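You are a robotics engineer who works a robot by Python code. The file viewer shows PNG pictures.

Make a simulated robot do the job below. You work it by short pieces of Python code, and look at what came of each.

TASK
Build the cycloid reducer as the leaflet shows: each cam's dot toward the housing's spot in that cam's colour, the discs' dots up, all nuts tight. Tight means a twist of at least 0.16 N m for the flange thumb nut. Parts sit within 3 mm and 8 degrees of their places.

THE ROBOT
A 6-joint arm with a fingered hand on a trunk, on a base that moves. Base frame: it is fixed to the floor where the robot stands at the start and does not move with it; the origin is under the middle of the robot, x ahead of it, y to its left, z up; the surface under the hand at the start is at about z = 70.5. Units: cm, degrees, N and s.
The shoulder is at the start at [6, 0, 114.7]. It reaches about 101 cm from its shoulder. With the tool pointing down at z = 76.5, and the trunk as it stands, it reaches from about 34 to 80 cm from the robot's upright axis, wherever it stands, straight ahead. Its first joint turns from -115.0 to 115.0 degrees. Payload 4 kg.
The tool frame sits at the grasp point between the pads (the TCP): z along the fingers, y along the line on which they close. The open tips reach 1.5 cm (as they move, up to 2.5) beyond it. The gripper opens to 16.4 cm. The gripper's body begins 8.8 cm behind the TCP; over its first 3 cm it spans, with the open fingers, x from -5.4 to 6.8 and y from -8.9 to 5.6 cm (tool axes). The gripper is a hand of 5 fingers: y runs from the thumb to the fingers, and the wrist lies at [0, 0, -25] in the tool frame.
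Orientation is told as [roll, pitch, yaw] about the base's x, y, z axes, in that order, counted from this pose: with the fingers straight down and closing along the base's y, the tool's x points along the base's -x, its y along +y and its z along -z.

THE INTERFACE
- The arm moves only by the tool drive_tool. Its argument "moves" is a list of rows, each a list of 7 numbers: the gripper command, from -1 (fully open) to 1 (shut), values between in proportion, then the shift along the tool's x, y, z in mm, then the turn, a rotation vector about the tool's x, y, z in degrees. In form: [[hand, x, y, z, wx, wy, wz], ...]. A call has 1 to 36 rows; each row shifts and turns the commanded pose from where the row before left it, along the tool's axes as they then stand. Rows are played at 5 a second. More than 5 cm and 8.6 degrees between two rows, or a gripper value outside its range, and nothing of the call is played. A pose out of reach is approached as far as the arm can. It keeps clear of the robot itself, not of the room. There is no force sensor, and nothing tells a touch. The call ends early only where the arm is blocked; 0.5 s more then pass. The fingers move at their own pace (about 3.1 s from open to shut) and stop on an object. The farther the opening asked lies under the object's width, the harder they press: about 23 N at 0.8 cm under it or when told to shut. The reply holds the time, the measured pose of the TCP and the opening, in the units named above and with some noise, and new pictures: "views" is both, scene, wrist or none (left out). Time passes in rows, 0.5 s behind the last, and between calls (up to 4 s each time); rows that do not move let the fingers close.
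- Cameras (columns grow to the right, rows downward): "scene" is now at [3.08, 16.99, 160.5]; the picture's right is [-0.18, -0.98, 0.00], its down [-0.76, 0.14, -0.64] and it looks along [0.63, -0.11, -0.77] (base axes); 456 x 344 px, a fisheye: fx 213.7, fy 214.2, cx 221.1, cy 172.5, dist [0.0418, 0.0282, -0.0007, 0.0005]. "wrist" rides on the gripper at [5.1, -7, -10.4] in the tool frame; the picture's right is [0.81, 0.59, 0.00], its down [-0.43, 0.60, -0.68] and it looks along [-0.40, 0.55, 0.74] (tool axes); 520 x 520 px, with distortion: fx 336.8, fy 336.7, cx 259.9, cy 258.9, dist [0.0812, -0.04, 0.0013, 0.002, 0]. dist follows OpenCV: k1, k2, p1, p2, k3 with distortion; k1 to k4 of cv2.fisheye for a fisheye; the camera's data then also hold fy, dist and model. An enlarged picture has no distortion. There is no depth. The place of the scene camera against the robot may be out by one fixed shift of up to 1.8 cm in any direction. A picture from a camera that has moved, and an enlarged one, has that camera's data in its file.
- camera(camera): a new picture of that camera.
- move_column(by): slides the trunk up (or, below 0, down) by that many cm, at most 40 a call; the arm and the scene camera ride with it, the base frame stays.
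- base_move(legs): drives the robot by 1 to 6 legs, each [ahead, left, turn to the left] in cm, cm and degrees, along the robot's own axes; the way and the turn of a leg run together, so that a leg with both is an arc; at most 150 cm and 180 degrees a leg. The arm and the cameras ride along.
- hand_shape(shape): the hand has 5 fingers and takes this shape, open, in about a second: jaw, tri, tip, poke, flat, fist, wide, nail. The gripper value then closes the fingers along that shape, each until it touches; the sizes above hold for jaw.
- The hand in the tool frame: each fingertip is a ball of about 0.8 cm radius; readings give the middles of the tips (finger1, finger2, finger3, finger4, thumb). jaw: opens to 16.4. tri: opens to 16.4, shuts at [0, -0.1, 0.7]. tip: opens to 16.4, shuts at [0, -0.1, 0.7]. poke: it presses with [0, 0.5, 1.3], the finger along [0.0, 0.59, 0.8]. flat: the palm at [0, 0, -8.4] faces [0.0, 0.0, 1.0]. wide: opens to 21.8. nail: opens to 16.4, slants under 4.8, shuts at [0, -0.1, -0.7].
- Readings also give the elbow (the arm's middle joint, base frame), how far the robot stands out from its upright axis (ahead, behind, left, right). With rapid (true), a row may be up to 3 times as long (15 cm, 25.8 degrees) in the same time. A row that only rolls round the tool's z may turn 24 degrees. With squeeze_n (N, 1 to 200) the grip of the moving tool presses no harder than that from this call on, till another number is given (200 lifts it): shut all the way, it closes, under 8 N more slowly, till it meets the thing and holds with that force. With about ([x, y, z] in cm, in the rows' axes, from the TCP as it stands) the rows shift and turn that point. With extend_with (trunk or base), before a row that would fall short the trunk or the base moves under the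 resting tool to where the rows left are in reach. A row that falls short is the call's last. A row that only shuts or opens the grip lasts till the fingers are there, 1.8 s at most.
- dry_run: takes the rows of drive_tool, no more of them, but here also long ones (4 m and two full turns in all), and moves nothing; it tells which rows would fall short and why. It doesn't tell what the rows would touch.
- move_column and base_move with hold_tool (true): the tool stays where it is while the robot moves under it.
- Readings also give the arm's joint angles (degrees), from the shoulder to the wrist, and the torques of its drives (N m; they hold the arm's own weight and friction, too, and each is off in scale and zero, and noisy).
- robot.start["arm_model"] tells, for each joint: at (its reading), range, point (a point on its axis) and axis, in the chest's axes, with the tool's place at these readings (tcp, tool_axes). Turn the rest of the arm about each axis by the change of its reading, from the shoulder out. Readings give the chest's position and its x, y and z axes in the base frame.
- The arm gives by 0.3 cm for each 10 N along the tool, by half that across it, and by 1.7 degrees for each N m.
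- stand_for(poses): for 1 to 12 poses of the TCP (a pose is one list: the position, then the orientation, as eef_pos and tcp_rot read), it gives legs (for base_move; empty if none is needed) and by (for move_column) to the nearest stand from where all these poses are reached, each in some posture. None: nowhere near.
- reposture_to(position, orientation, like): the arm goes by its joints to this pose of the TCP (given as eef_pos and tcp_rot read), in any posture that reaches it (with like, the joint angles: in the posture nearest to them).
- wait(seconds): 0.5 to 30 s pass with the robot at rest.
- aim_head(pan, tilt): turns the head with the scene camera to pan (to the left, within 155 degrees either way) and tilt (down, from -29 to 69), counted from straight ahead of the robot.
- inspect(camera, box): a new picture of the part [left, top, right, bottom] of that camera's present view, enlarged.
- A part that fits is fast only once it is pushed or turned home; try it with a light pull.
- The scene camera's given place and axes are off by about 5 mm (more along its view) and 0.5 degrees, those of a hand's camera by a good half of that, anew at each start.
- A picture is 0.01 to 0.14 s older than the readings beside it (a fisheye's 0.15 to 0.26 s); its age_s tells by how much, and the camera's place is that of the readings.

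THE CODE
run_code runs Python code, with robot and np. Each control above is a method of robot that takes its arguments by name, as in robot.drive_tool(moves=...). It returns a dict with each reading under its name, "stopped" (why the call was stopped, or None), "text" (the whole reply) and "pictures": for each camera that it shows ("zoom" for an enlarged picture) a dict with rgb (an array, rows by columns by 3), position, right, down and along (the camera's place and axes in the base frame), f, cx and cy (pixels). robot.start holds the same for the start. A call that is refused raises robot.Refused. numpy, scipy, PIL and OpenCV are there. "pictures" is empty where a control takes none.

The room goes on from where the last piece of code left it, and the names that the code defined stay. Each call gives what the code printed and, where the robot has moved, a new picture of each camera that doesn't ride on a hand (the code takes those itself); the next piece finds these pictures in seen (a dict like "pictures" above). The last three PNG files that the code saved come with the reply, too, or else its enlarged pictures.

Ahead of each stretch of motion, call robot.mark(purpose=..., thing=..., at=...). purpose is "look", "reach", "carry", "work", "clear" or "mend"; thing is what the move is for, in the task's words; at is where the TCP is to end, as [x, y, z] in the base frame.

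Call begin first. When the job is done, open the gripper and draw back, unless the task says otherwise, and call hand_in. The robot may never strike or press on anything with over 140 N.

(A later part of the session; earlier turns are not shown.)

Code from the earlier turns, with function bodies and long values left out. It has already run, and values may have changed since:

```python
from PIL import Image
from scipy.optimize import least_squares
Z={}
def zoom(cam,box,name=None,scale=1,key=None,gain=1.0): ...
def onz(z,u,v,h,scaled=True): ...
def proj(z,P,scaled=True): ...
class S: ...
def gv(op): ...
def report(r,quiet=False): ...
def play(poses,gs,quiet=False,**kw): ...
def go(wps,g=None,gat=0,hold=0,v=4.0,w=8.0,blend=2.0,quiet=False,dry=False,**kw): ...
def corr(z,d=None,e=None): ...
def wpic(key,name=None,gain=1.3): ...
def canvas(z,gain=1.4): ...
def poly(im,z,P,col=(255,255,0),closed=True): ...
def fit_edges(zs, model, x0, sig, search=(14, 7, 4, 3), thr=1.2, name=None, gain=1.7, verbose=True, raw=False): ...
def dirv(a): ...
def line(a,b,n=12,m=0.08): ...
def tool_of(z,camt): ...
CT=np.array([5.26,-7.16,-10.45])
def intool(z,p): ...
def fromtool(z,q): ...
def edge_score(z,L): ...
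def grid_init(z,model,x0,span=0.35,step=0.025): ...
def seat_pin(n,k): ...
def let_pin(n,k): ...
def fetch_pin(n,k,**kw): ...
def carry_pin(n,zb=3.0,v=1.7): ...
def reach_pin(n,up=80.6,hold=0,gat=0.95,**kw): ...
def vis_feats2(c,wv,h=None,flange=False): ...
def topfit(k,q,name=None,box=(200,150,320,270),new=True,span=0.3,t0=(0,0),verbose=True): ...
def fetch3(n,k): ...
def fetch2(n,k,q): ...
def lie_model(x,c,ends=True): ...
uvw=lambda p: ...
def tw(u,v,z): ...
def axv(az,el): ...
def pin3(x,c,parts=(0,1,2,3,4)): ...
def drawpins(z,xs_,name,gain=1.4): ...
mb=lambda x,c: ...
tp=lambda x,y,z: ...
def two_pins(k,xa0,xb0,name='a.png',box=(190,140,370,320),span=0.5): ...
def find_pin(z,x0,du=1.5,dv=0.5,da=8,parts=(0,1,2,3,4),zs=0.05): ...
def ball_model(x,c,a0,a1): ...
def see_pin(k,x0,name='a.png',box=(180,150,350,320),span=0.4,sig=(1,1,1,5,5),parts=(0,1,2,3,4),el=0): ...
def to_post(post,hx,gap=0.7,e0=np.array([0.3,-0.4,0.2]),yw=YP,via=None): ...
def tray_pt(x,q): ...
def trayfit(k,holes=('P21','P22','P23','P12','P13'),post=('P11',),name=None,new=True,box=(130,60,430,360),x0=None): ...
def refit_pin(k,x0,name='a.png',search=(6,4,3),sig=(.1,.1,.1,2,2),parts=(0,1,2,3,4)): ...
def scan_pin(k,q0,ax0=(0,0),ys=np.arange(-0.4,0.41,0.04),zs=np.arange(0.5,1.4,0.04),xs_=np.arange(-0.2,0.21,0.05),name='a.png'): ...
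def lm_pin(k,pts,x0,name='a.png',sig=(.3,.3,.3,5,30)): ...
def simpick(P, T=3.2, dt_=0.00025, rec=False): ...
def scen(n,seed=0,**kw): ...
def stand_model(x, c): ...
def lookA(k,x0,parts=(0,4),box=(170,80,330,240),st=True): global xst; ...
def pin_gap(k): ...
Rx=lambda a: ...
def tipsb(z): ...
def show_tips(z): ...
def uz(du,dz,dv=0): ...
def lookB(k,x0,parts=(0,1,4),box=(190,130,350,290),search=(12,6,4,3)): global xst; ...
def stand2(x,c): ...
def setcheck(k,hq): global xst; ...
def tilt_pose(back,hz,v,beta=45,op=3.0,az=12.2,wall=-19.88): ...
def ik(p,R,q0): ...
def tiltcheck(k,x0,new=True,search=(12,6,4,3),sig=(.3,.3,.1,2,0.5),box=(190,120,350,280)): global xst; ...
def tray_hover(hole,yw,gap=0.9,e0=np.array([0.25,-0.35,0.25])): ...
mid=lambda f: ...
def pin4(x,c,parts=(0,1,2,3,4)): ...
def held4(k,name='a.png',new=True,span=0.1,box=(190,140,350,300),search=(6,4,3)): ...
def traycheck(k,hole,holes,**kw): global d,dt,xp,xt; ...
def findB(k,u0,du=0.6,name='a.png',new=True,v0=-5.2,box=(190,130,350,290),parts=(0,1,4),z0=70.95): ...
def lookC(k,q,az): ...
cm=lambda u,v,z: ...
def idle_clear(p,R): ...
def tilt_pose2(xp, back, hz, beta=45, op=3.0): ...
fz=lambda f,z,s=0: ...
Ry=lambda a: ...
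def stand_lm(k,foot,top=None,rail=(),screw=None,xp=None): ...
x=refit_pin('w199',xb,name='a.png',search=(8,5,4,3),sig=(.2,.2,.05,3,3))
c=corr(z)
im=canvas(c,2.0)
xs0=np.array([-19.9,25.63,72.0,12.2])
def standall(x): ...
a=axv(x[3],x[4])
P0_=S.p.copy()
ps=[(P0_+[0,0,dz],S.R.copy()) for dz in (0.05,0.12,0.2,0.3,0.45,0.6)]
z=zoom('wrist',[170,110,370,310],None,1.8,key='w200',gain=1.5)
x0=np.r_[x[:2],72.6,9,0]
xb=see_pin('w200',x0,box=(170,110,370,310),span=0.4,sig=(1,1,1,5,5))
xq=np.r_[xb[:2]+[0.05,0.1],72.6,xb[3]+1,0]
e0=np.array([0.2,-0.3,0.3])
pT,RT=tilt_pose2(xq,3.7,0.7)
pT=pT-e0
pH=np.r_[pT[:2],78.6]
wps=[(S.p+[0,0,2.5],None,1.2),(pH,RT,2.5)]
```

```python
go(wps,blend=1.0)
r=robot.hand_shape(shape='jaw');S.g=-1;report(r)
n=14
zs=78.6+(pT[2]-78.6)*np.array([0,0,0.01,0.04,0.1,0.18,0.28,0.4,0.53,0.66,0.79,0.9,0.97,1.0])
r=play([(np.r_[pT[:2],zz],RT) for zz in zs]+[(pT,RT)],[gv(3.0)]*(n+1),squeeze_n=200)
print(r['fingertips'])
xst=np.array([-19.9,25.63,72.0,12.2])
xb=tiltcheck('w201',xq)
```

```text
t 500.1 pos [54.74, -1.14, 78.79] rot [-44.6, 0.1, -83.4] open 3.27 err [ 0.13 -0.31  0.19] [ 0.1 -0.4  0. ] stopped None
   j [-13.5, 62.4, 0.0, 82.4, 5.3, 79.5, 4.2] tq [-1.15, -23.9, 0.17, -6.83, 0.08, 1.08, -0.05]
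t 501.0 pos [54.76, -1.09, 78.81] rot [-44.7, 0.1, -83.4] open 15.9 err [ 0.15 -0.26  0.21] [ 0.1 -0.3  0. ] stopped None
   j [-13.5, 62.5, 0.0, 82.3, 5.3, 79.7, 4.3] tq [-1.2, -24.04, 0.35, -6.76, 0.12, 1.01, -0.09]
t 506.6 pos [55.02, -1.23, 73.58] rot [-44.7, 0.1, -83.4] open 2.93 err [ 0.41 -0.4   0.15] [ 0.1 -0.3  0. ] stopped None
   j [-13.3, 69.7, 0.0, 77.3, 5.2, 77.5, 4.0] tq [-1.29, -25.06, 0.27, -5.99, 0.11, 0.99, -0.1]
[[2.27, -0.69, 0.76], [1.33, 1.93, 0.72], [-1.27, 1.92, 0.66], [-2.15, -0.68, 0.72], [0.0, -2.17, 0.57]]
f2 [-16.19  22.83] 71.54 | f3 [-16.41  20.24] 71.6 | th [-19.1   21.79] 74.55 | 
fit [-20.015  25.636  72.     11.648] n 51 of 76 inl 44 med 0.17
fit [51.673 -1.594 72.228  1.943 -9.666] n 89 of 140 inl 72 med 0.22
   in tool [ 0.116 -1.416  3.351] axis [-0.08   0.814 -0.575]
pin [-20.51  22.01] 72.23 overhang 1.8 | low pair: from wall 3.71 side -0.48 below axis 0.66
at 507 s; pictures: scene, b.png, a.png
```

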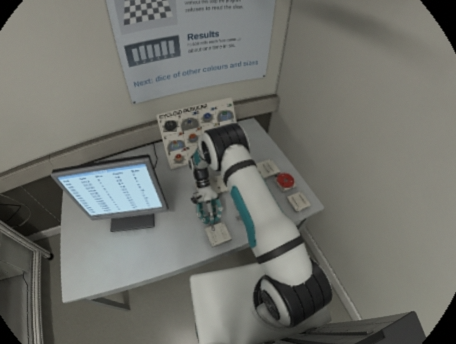

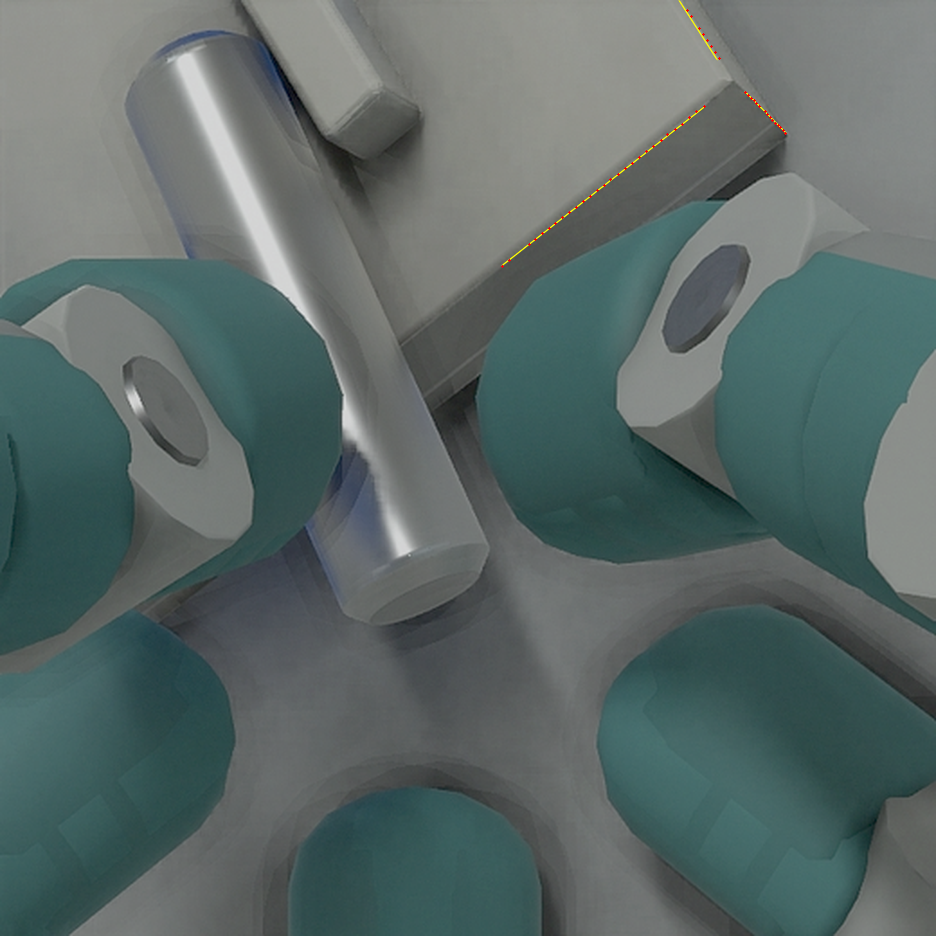

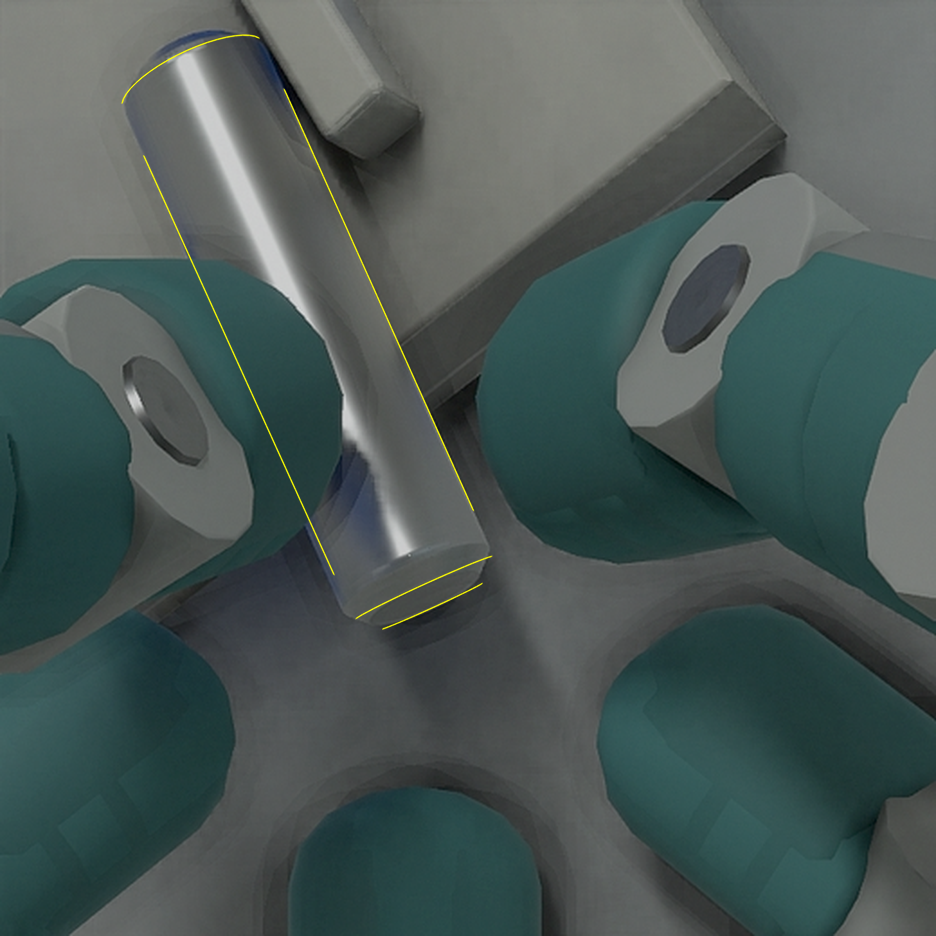

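```python
z=Z['w201']
x1=find_pin(z,np.r_[xq[:2],72.6,6,0],du=0.8,dv=0.6,da=6)
xb=refit_pin('w201',x1,search=(5,4,3),sig=(.3,.3,.1,2,1))
T=tipsb(z);m=(T[1]+T[2])/2;a=dirv(xb[3]);b=dirv(xb[3]+90)
print('pin',uvw(xb[:3]),xb.round(2),'overhang',uvw(xb[:3])[0]+2.3-xst[0])
for n,t in zip(['f1','f2','f3','f4','th'],T):
    d=t-xb[:3];print(n,'along',round(d@a,2),'side',round(d@b,2),'z',round(d[2],2))
```

```text
fit [51.705 -0.718 72.632  5.709 -0.006] n 41 of 140 inl 27 med 0.31
   uv [-20.29  22.86] in tool [ 0.98  -1.61   2.966]
fit [51.692 -0.763 72.54   5.082 -0.399] n 52 of 140 inl 41 med 0.21
   in tool [ 0.938 -1.558  3.045] axis [-0.028  0.713 -0.701]
pin [-20.31  22.82] [51.69 -0.76 72.54  5.08 -0.4 ] overhang 2.0046974618480426
f1 along 2.18 side 1.42 z 0.81
f2 along 4.08 side 0.52 z -1.0
f3 along 4.19 side -2.08 z -0.94
f4 along 2.33 side -3.0 z 0.86
th along 1.33 side -0.87 z 2.0
at 507 s; pictures: a.png
```

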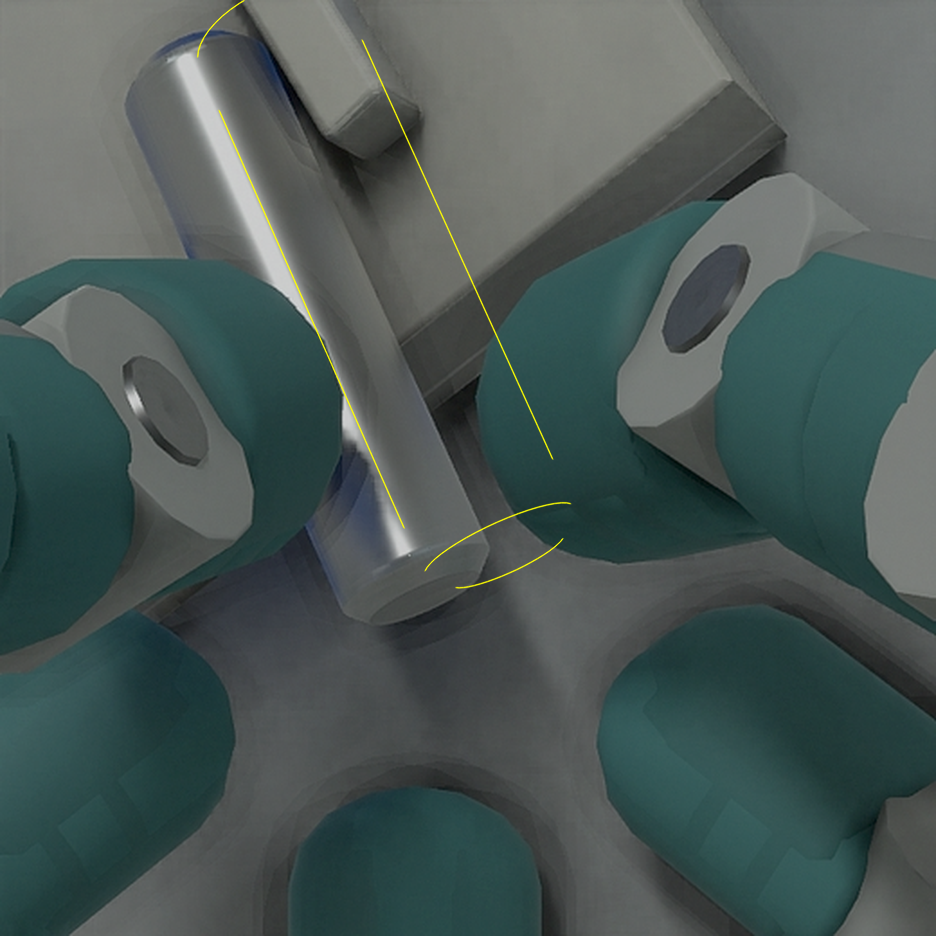

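```python
c=corr(z)
pa=onz(c,414,570,72.6);pb=onz(c,198,92,72.6);print(pa,pb,np.linalg.norm(pa-pb))
d=pa-pb;x1=np.r_[pa-2.15*d/np.linalg.norm(d),np.degrees(np.arctan2(d[1],d[0])),0]
xb=refit_pin('w201',x1,search=(5,4,3),sig=(.3,.3,.1,2,1))
def reltips(z,xb):
    T=tipsb(z);a=dirv(xb[3]);b=dirv(xb[3]+90)
    print('pin',uvw(xb[:3]),xb.round(2),'overhang',(uvw(xb[:3])[0]+2.3-xst[0]).round(2))
    for n,t in zip(['f1','f2','f3','f4','th'],T):
        d=t-xb[:3];print(n,'along',round(d@a,2),'side',round(d@b,2),'z',round(d[2],2),'from wall',round(uvw(t)[0]-xst[0],2))
reltips(z,xb)
```

```text
[53.791 -1.252 72.6  ] [49.693 -1.662 72.6  ] 4.117789564325918
fit [51.748 -1.433 72.671  6.323  3.284] n 96 of 140 inl 78 med 0.26
   in tool [ 0.265 -1.663  2.97 ] axis [-0.006  0.666 -0.746]
pin [-20.4   22.15] [51.75 -1.43 72.67  6.32  3.28] overhang 1.91
f1 along 2.22 side 2.04 z 0.68 from wall 2.03
f2 along 4.11 side 1.1 z -1.13 from wall 3.82
f3 along 4.16 side -1.49 z -1.07 from wall 3.6
f4 along 2.29 side -2.38 z 0.73 from wall 1.64
th along 1.32 side -0.23 z 1.87 from wall 0.91
at 507 s; pictures: a.png
```

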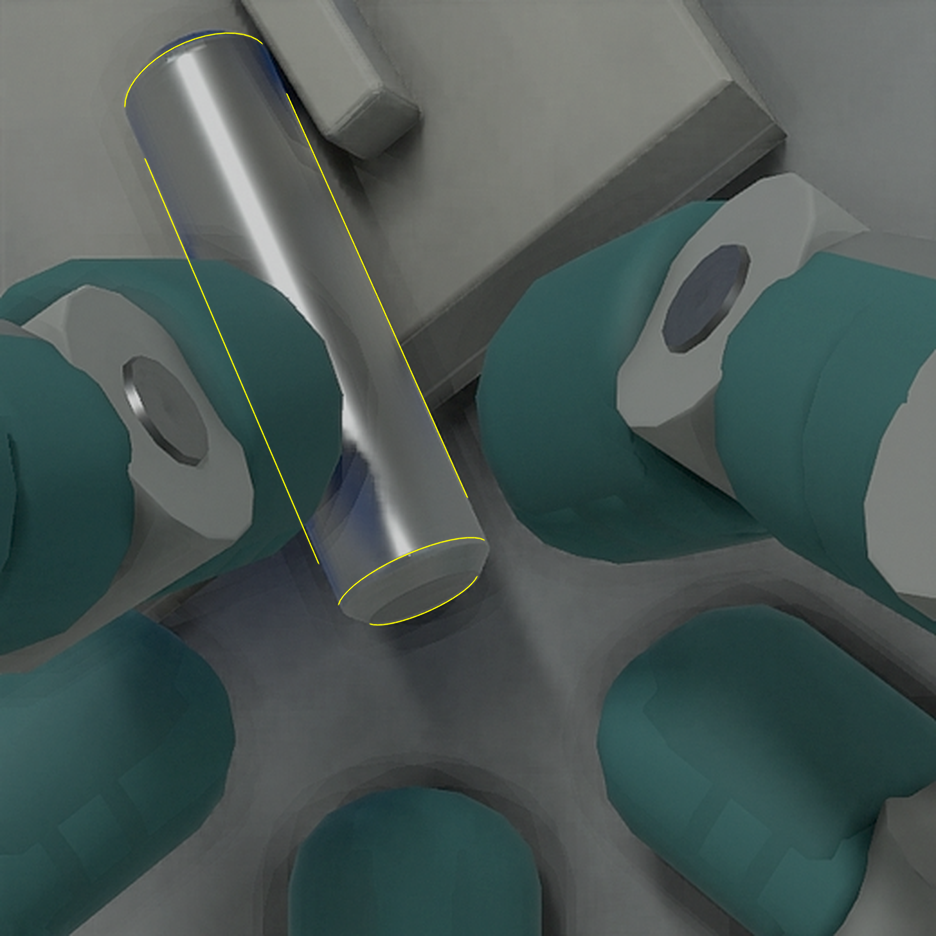

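```python
xb[4]=0;xb[2]=72.6;xb[:2]=[51.73,-1.47]
P0_=S.p.copy();fa=-dirv(xb[3]);fb=dirv(xb[3]+90)
robot.mark(purpose='mend',thing='dropped ring pin',at=[round(float(v),1) for v in fz(2.45,0.05,0.17)])
r=go([(fz(0.9,0.05,0.17),None,0.7),(fz(2.4,0.05,0.17),None,0.5)],blend=0.3,hold=1)
z=zoom('wrist',(190,120,350,280),None,1.8,key='w202')
xst=fit_edges(z,lambda x,c:[stand2(x,c)[i] for i in(0,1,2)],xst,[.3,.3,.05,1],search=(15,8,4,3),thr=0.6,name='b.png')
x0=grid_init(z,lambda x,c:pin3(x,c),xb,0.3,0.04)
x1=refit_pin('w202',x0,search=(5,4,3),sig=(.2,.2,.05,1,0.3))
reltips(z,x1)
```

```text
t 508.0 pos [52.38, -1.32, 73.61] rot [-44.6, 0.1, -83.4] open 2.93 err [ 0.18 -0.39  0.13] [ 0.1 -0.4  0. ] stopped None
   j [-13.8, 67.0, 0.0, 83.5, 5.7, 73.9, 3.9] tq [-1.59, -24.15, 0.12, -5.9, 0.09, 1.05, -0.07]
fit [-20.054  25.56   72.001  11.665] n 5 of 76 inl 4 med 0.09
fit [51.659 -1.399 72.53   5.326  0.106] n 88 of 140 inl 85 med 0.08
   in tool [0.07  0.184 1.346] axis [-0.023  0.707 -0.707]
pin [-20.48  22.2 ] [51.66 -1.4  72.53  5.33  0.11] overhang 1.87
f1 along -0.27 side 2.22 z 0.84 from wall -0.43
f2 along 1.64 side 1.31 z -0.98 from wall 1.35
f3 along 1.73 side -1.28 z -0.92 from wall 1.14
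f4 along -0.13 side -2.2 z 0.88 from wall -0.82
th along -1.13 side -0.07 z 2.03 from wall -1.56
at 508 s; pictures: scene, b.png, a.png
```

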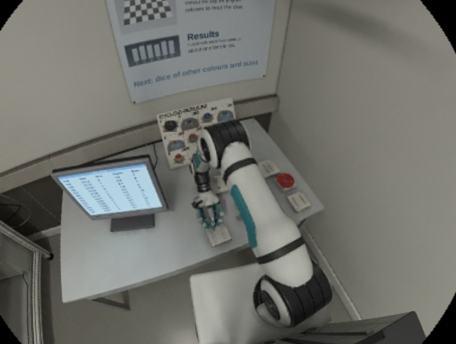

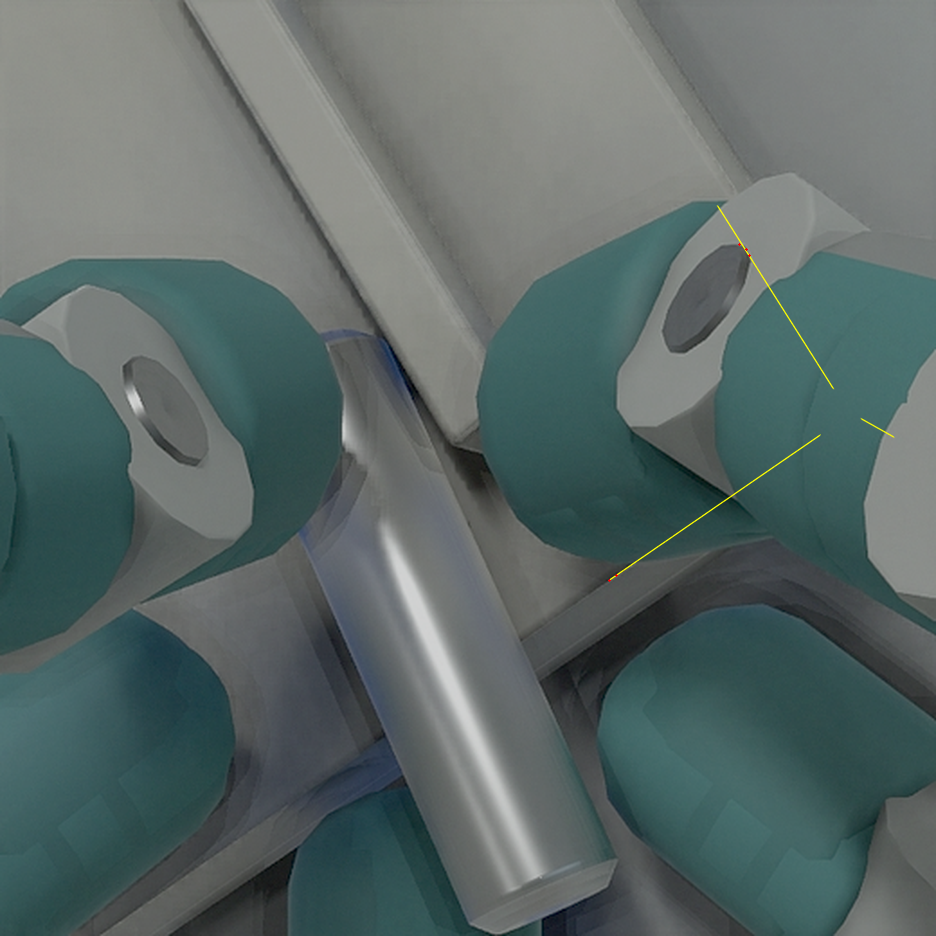

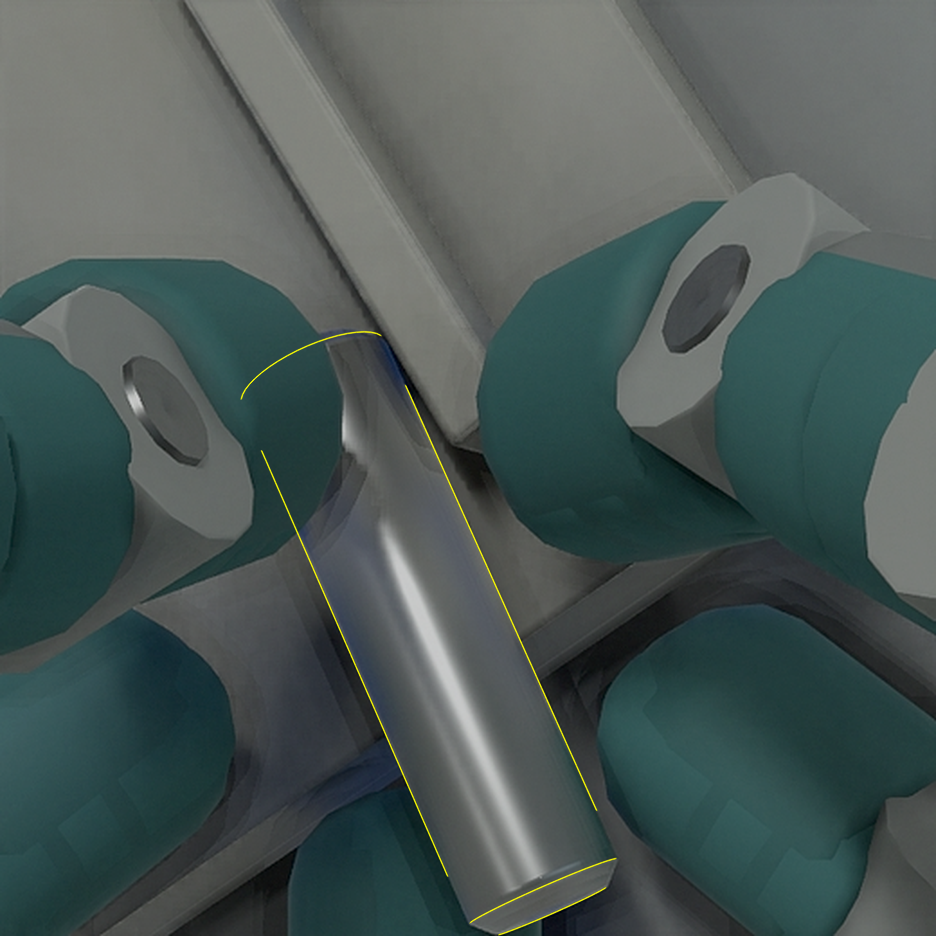

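```python
xb=x1.copy();P0_=S.p.copy();fa=-dirv(xb[3]);fb=dirv(xb[3]+90)
robot.mark(purpose='mend',thing='dropped ring pin',at=[round(float(v),1) for v in fz(0,0.6,0)])
ps=[fz(-0.04,0.03),fz(-0.1,0.1),fz(-0.16,0.2),fz(-0.2,0.3),fz(-0.2,0.38),fz(-0.2,0.42),fz(-0.2,0.42)]
r=play([(p,RT) for p in ps],[1]*len(ps),squeeze_n=9)
print(r['fingertips'])
z=zoom('wrist',(190,120,360,290),'b.png',1.8,key='w203',gain=1.4)
best=(-1,None);c=corr(z);m=lambda x,c:pin3(x,c)
F=xb[:3]-2.3*dirv(xb[3])-[0,0,0.597]
for el in range(0,40,3):
    a=axv(xb[3],el);nn=np.cross(a,fb);y=np.r_[F+2.3*a+0.597*nn*np.sign(nn[2]),xb[3],el];y=grid_init(z,m,y,0.4,0.05);s=edge_score(z,m(y,c))
    if s>best[0]:best=(s,y)
x1=refit_pin('w203',best[1],search=(5,4,3),sig=(.2,.2,.2,3,3))
reltips(z,x1)
```

```text
t 510.3 pos [52.62, -1.33, 74.08] rot [-44.7, 0.0, -83.4] open 0.92 err [ 0.22 -0.42  0.18] [ 0.  -0.3  0. ] stopped None
   j [-13.9, 66.6, 0.0, 83.4, 5.7, 74.5, 4.0] tq [-1.49, -23.76, 0.39, -5.79, 0.14, 0.93, -0.11]
[[0.96, -0.22, 0.6], [1.01, 1.19, 0.59], [-0.96, 1.26, 0.67], [-1.13, -0.28, 0.7], [-0.01, -1.02, 0.54]]
fit [51.853 -1.41  73.094  6.417  8.41 ] n 61 of 140 inl 47 med 0.46
   in tool [-0.002  0.036  1.276] axis [-0.005  0.598 -0.802]
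pin [-20.29  22.15] [51.85 -1.41 73.09  6.42  8.41] overhang 2.06
f1 along 0.28 side 0.99 z 0.47 from wall 0.13
f2 along 1.28 side 1.03 z -0.52 from wall 1.14
f3 along 1.28 side -0.94 z -0.61 from wall 0.94
f4 along 0.17 side -1.11 z 0.45 from wall -0.18
th along -0.24 side 0.02 z 1.08 from wall -0.48
at 510 s; pictures: scene, b.png, a.png
```

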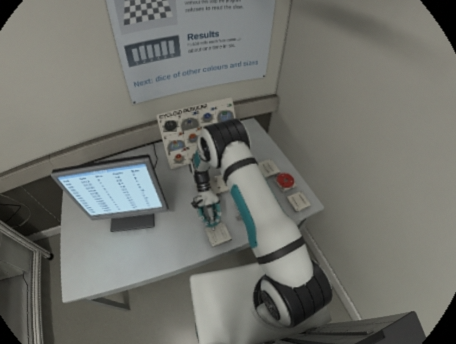

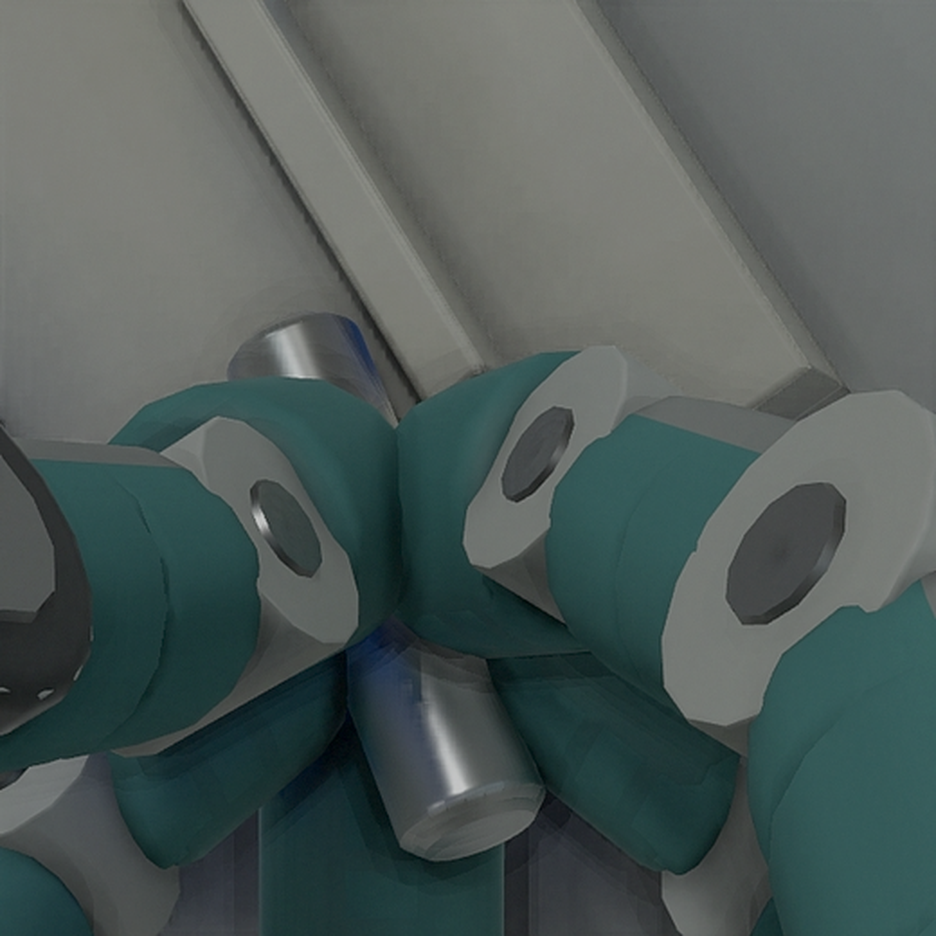

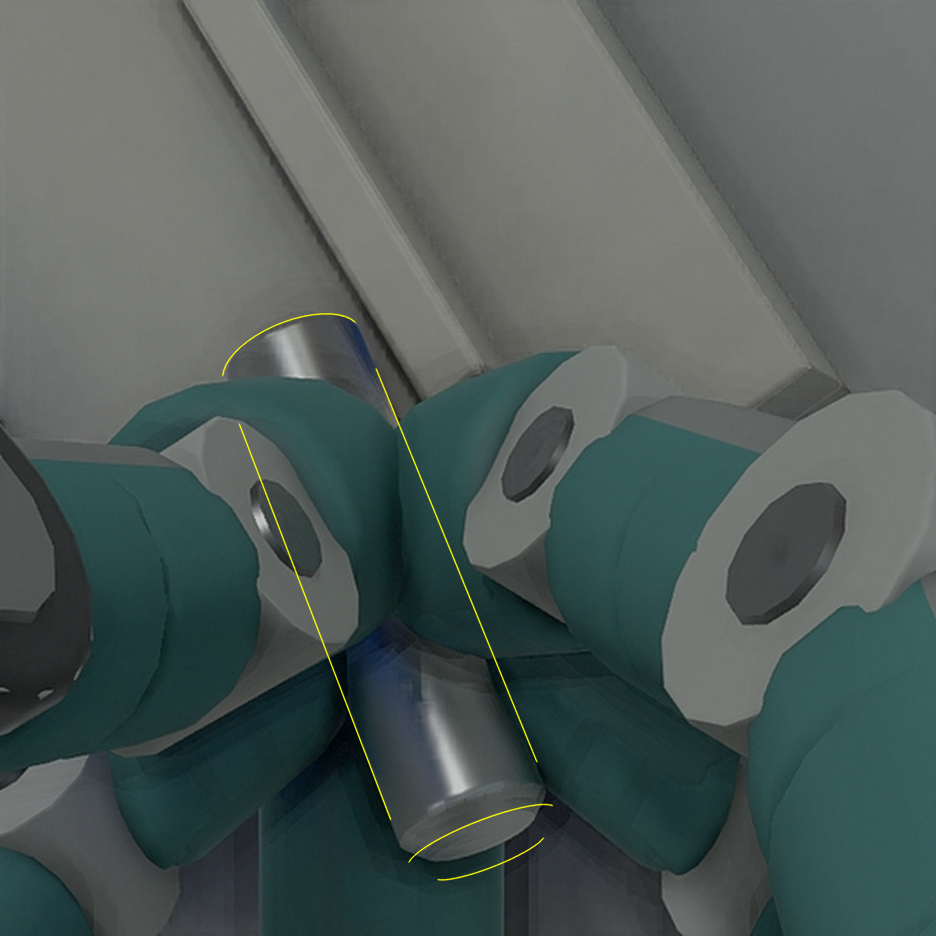

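```python
for el in (14,18,22):
    a=axv(xb[3],el);nn=np.cross(a,fb);y=np.r_[F+2.3*a+0.597*nn*np.sign(nn[2]),xb[3],el];y=grid_init(z,m,y,0.4,0.04)
    x1=refit_pin('w203',y,search=(8,5,4,3),sig=(.3,.3,.3,3,5),name=f'{"abc"[(el-14)//4]}.png')
    a=axv(x1[3],x1[4]);print('foot z',x1[2]-2.3*a[2]-0.55*np.cos(np.radians(x1[4])))
```

```text
fit [51.754 -1.508 72.997  6.229 13.256] n 58 of 140 inl 39 med 0.47
   in tool [-0.087  0.027  1.422] axis [-0.009  0.528 -0.849]
foot z 71.93431874800925
fit [51.384 -1.397 73.108  6.447 20.236] n 58 of 140 inl 37 med 0.49
   in tool [ 0.065 -0.303  1.593] axis [-0.005  0.421 -0.907]
foot z 71.79647181280453
fit [51.33  -1.448 72.997  6.945 20.665] n 54 of 140 inl 36 med 0.47
   in tool [ 0.022 -0.266  1.714] axis [ 0.003  0.414 -0.91 ]
foot z 71.67022413781342
at 510 s; pictures: a.png, b.png, c.png
```

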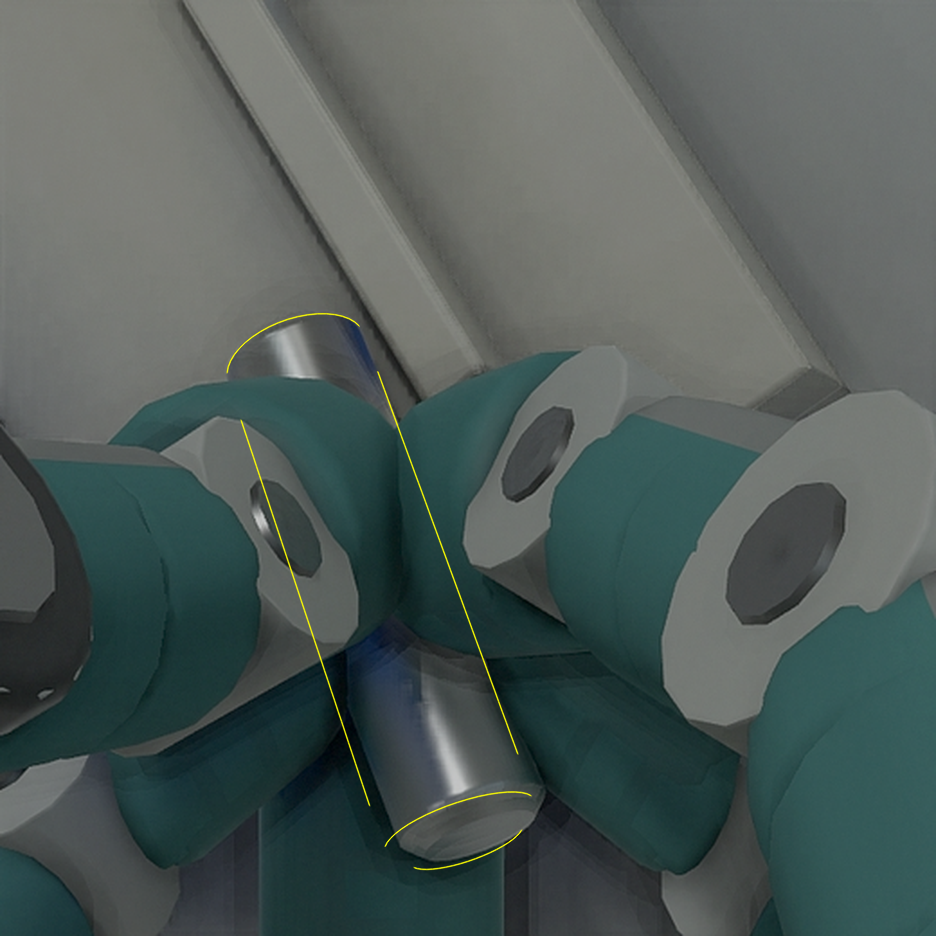

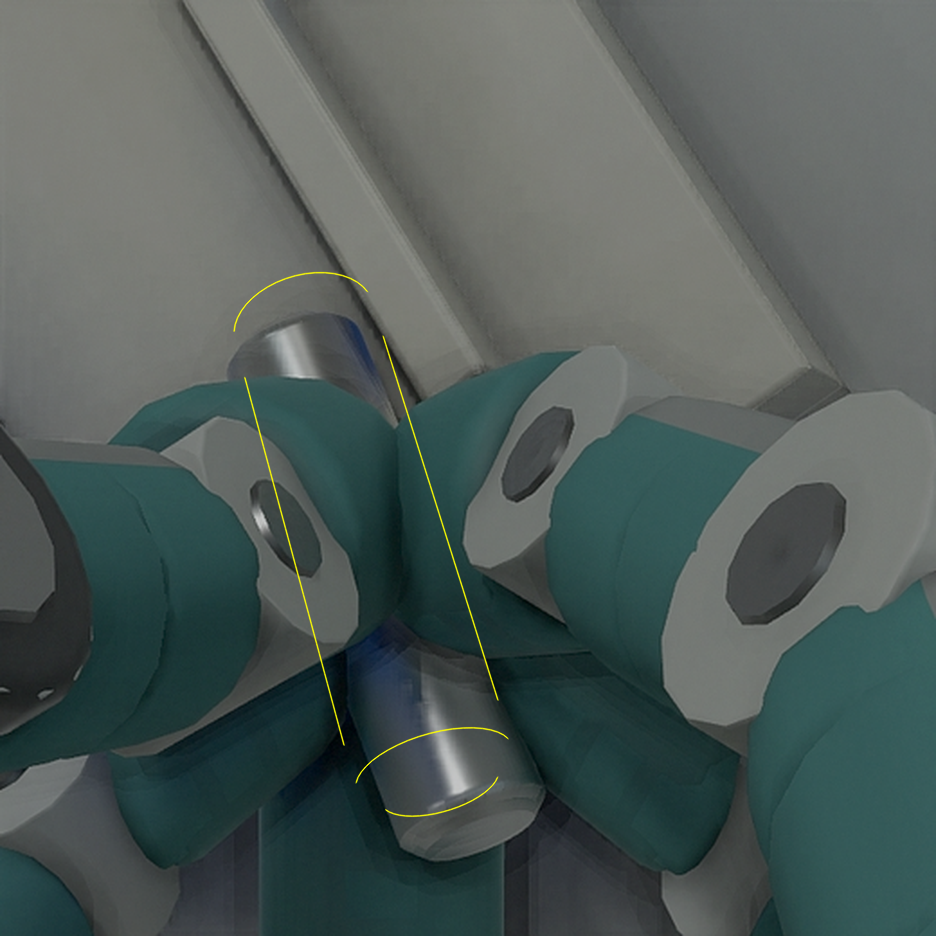

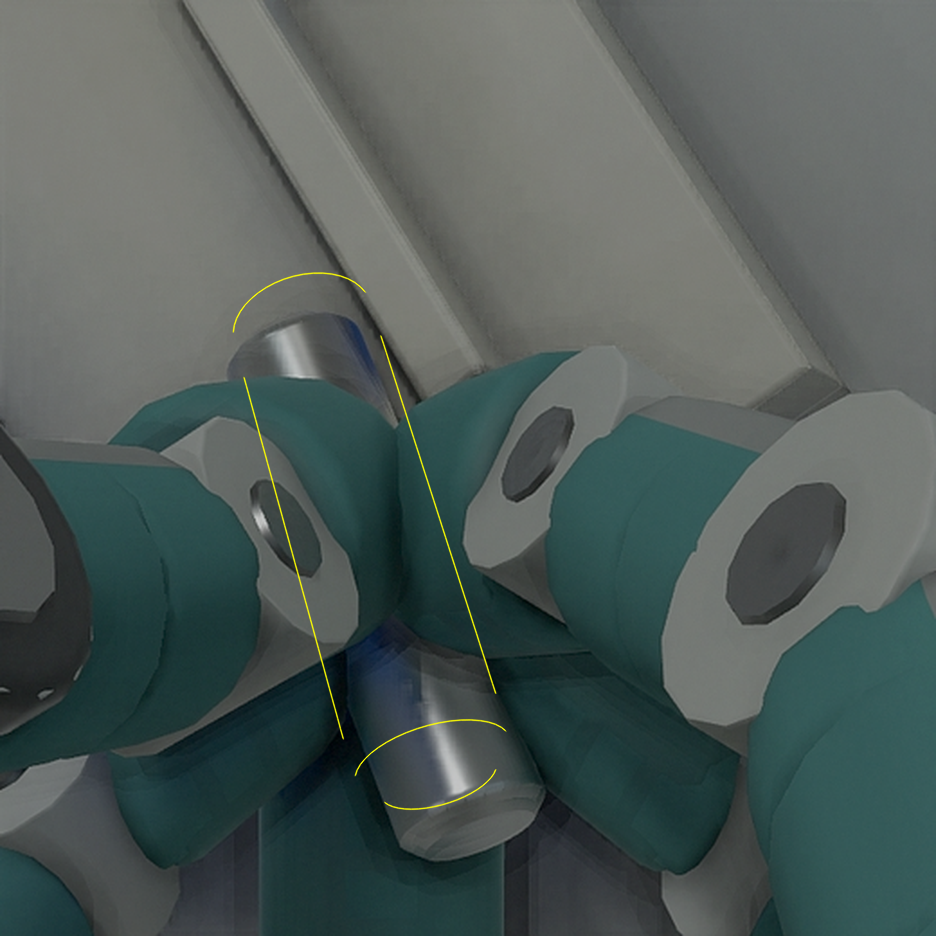

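```python
def ptfit(k,pts,x0,model=pin3,sig=(1,1,1,10,10),name='a.png'):
    c=corr(Z[k]);pts=np.array(pts,float);x0=np.array(x0,float)
    def dist(P,q):
        a,b=P[:-1],P[1:];d=b-a;t=np.clip(((q-a)*d).sum(1)/(d*d).sum(1),0,1);return np.linalg.norm(a+t[:,None]*d-q,axis=1).min()
    def f(x):
        L=[proj(c,P) for P in model(x,c)]
        return np.r_[[min(dist(P,q) for P in L) for q in pts],(x-x0)/np.array(sig)]
    so=least_squares(f,x0,x_scale=np.minimum(sig,1)*0.1,loss='soft_l1',f_scale=3);print('ptfit',so.x.round(2),'res',f(so.x)[:len(pts)].round(1));return so.x
pts=[(229,372),(360,328),(372,365),(395,420),(320,314),(280,322),(245,343),(352,715),(390,825),(497,690),(535,770),(430,805),(470,788),(510,780),(440,860),(480,850),(515,828)]
x1=ptfit('w203',pts,[51.8,-1.42,73.05,7,12]);x1=refit_pin('w203',x1,search=(3,2),sig=(.05,.05,.05,1,1))
a=axv(x1[3],x1[4]);print('foot z',x1[2]-2.3*a[2]-0.55*np.cos(np.radians(x1[4])));reltips(z,x1)
```

```text
ptfit [51.69 -1.54 72.83  7.42 13.69] res [ 0.7  3.7  6.7  0.7  0.3  0.2  0.5  5.4  6.2  3.2 12.   1.6  0.8  0.7  1.7  1.8  1.2]
fit [51.719 -1.482 72.924  8.289 13.5  ] n 58 of 140 inl 56 med 0.19
   in tool [-0.057  0.056  1.496] axis [ 0.026  0.524 -0.852]
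foot z 71.85236632527725
pin [-20.44  22.11] [51.72 -1.48 72.92  8.29 13.5 ] overhang 1.91
f1 along 0.45 side 1.03 z 0.64 from wall 0.13
f2 along 1.46 side 1.04 z -0.35 from wall 1.14
f3 along 1.4 side -0.93 z -0.44 from wall 0.94
f4 along 0.28 side -1.06 z 0.62 from wall -0.18
th along -0.1 side 0.08 z 1.25 from wall -0.48
at 510 s; pictures: a.png
```

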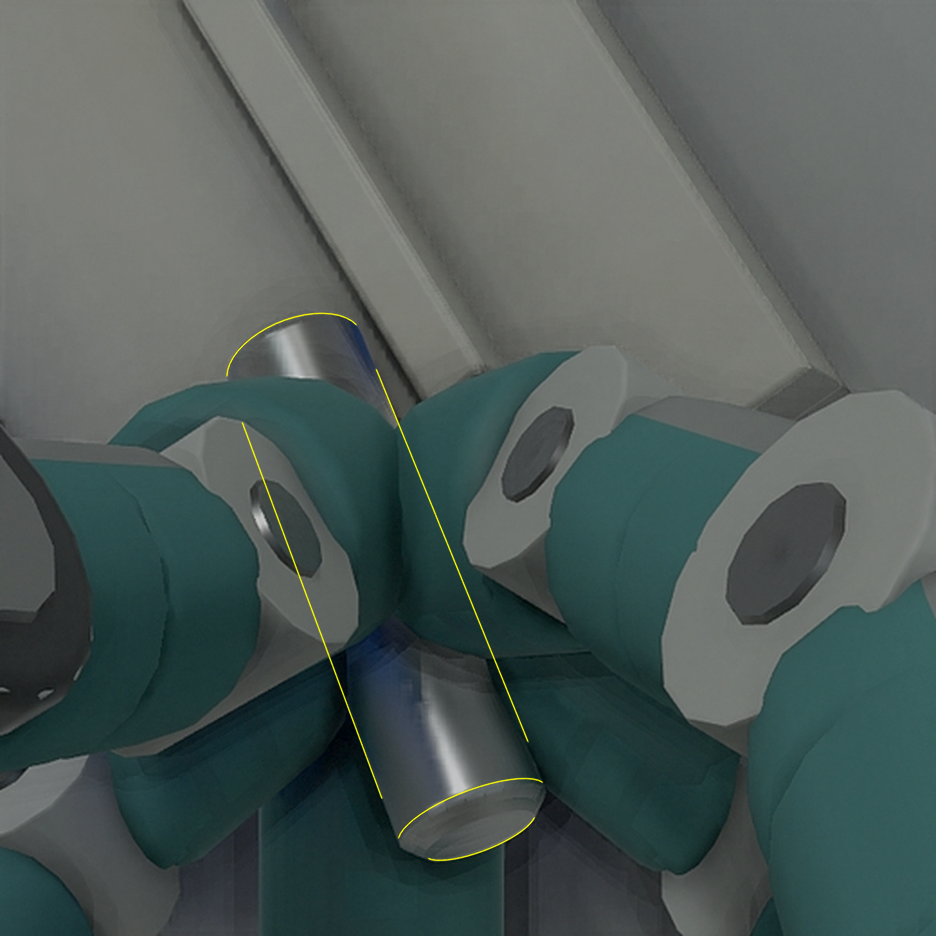

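```python
P0_=S.p.copy()
robot.mark(purpose='mend',thing='dropped ring pin',at=[round(float(v),1) for v in fz(0.35,0.95,0)])
ps=[fz(0.04,0.18),fz(0.1,0.4),fz(0.19,0.62),fz(0.28,0.82),fz(0.35,0.95)]
r=play([(p,RT) for p in ps],[1]*len(ps),squeeze_n=16)
print(r['fingertips'])
zp=z;z=zoom('wrist',(190,120,360,290),'b.png',1.8,key='w204',gain=1.4)
def track(k,kp,xp,rng=(-3,25,2),name='a.png'):
    # pin pose in picture k, from its pose xp in picture kp, searching the swing in the grip
    z=Z[k];zp=Z[kp];c=corr(z);pt,Rt=tool_of(z,CT);pp,Rp=tool_of(zp,CT);a0=Rp.T@axv(xp[3],xp[4]);c0=intool(zp,xp[:3]);piv=c0+a0*((0.8-c0[2])/a0[2]);best=(-1,None)
    for d in np.arange(*rng):
        for e in(-4,0,4):
          for sl in np.arange(-0.4,0.41,0.1):
           for dy in(-0.15,0,0.15):
            Q=Rx(-d)@Ry(e);a=Q@a0;cc=piv+Q@(c0-piv)+sl*a+[0,dy,0];ab=Rt@a
            y=np.r_[fromtool(z,cc),np.degrees(np.arctan2(ab[1],ab[0])),np.degrees(np.arcsin(ab[2]))];s=edge_score(z,pin3(y,c))
            if s>best[0]:best=(s,y,d,e,sl,dy)
    print(best[2:]);x=refit_pin(k,best[1],search=(5,4,3,2),sig=(.1,.1,.1,3,3),name=name);a=axv(x[3],x[4])
    print('top in tool',intool(z,x[:3]+2.3*a).round(2),'foot',uvw(x[:3]-2.3*a),'foot z',(x[2]-2.3*a[2]-0.5*np.cos(np.radians(x[4]))).round(2));return x
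print(Rx(-10)@np.array([0,0.52,-0.85]))
x2=track('w204','w203',x1,rng=(-24,25,2))
```

```text
t 511.8 pos [52.37, -1.38, 75.06] rot [-44.7, 0.1, -83.4] open 1.0 err [ 0.32 -0.44  0.21] [ 0.1 -0.3  0. ] stopped None
   j [-13.8, 64.9, 0.0, 85.2, 5.7, 74.3, 4.0] tq [-1.4, -24.21, 0.16, -5.48, 0.11, 1.03, -0.11]
[[0.94, -0.15, 0.66], [0.95, 1.11, 0.49], [-0.96, 1.15, 0.44], [-1.06, -0.32, 0.58], [-0.04, -0.83, 0.55]]
[ 0.     0.364 -0.927]
(np.int64(18), -4, np.float64(-0.4), -0.15)
fit [51.034 -1.613 73.546 12.385 31.326] n 43 of 140 inl 34 med 0.51
   in tool [-0.109  0.072  1.977] axis [ 0.081  0.233 -0.969]
top in tool [ 0.08  0.61 -0.25] foot [-23.1   22.12] foot z 71.92
at 512 s; pictures: scene, b.png, a.png
```

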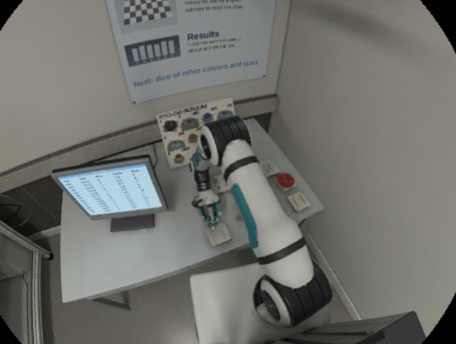

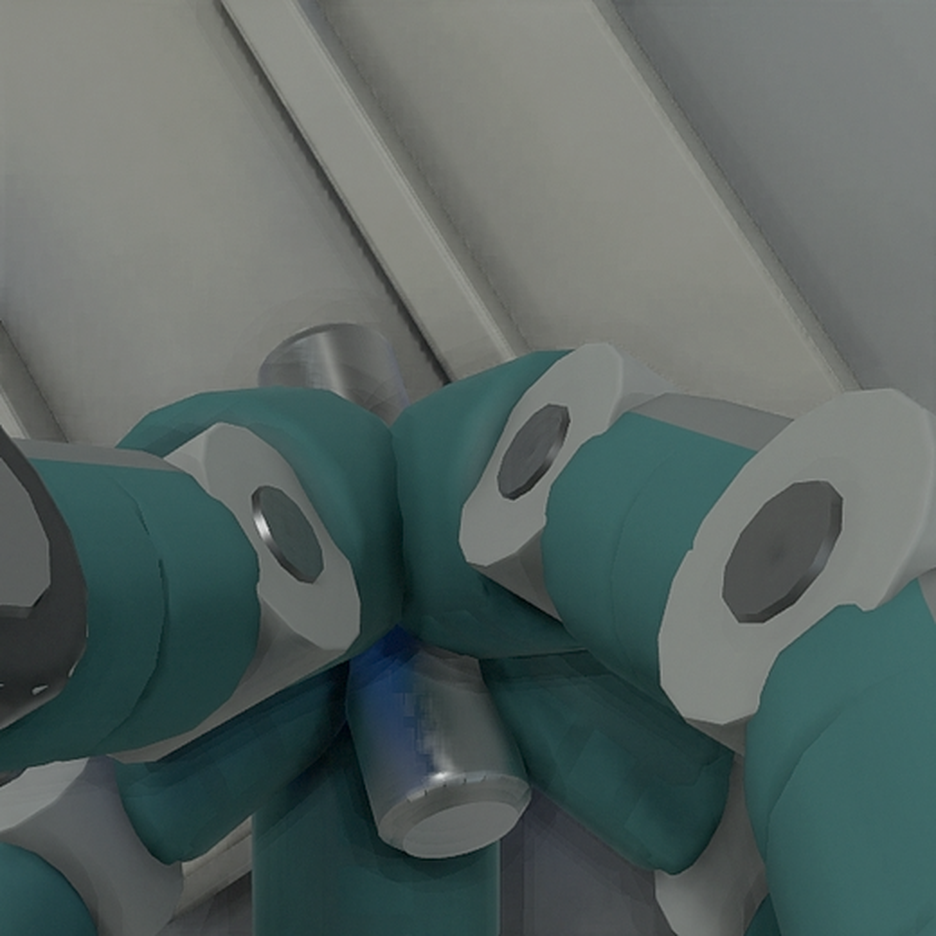

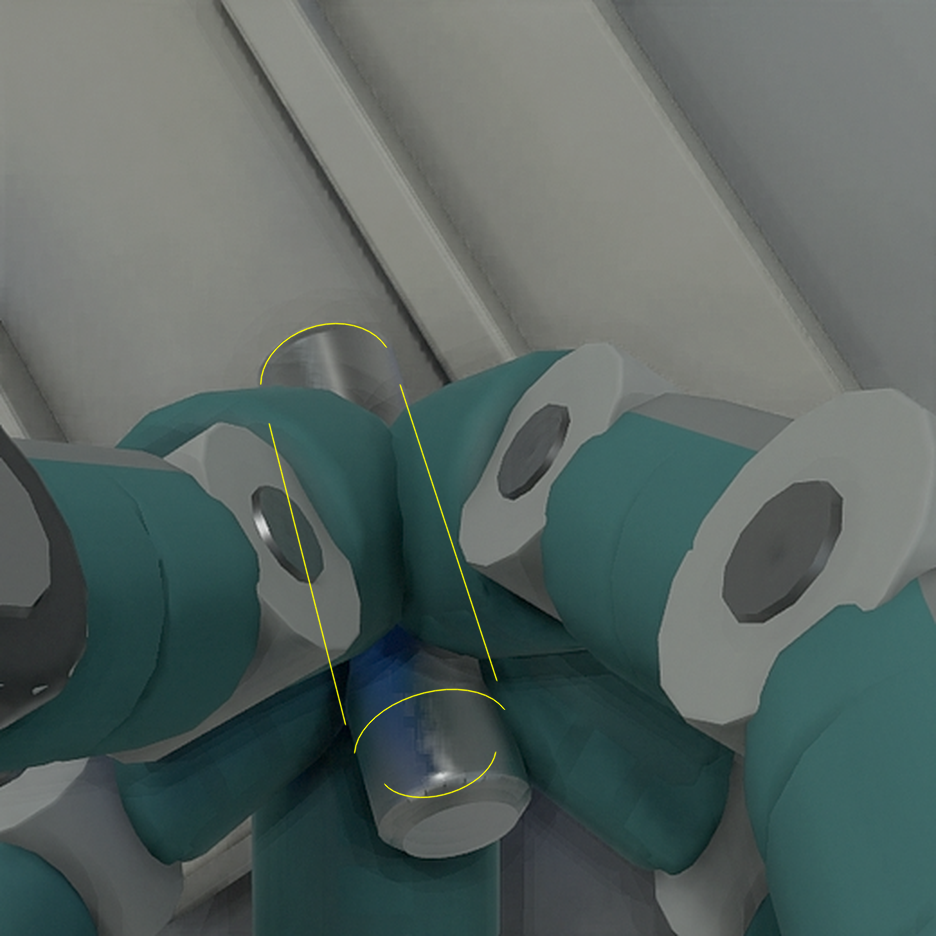

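```python
def pinfo(k,x):
    z=Z[k];a=axv(x[3],x[4]);pt,Rt=tool_of(z,CT);S.held=intool(z,x[:3]+2.3*a);S.ax=-Rt.T@a
    print('top in tool',S.held.round(2),'ax',S.ax.round(3),'off axis',np.degrees(np.arccos(S.ax[2])).round(1),'foot',uvw(x[:3]-2.3*a),'foot z',(x[2]-2.3*a[2]-0.5*np.cos(np.radians(x[4]))).round(2))
pts=[(260,378),(275,345),(300,329),(335,323),(370,333),(400,378),(358,745),(373,805),(492,690),(520,755),(400,798),(440,778),(480,771),(515,778),(430,858),(470,852),(505,832)]
x2=ptfit('w204',pts,[51.5,-1.5,73.6,9,24]);x2=refit_pin('w204',x2,search=(3,2),sig=(.05,.05,.05,1,1));pinfo('w204',x2)
```

```text
ptfit [51.37 -1.51 73.84  6.58 21.33] res [ 3.9  0.8  1.6  0.6  4.9  7.   7.9 10.2  4.3 12.3  1.6  1.   1.3  0.5  0.4  1.2  0.7]
fit [51.373 -1.489 73.839  7.08  21.343] n 55 of 140 inl 50 med 0.19
   in tool [-0.027  0.113  1.521] axis [ 0.004  0.401 -0.916]
top in tool [-0.02  1.04 -0.59] ax [-0.004 -0.401  0.916] off axis 23.7 foot [-22.91  22.36] foot z 72.54
at 512 s; pictures: a.png
```

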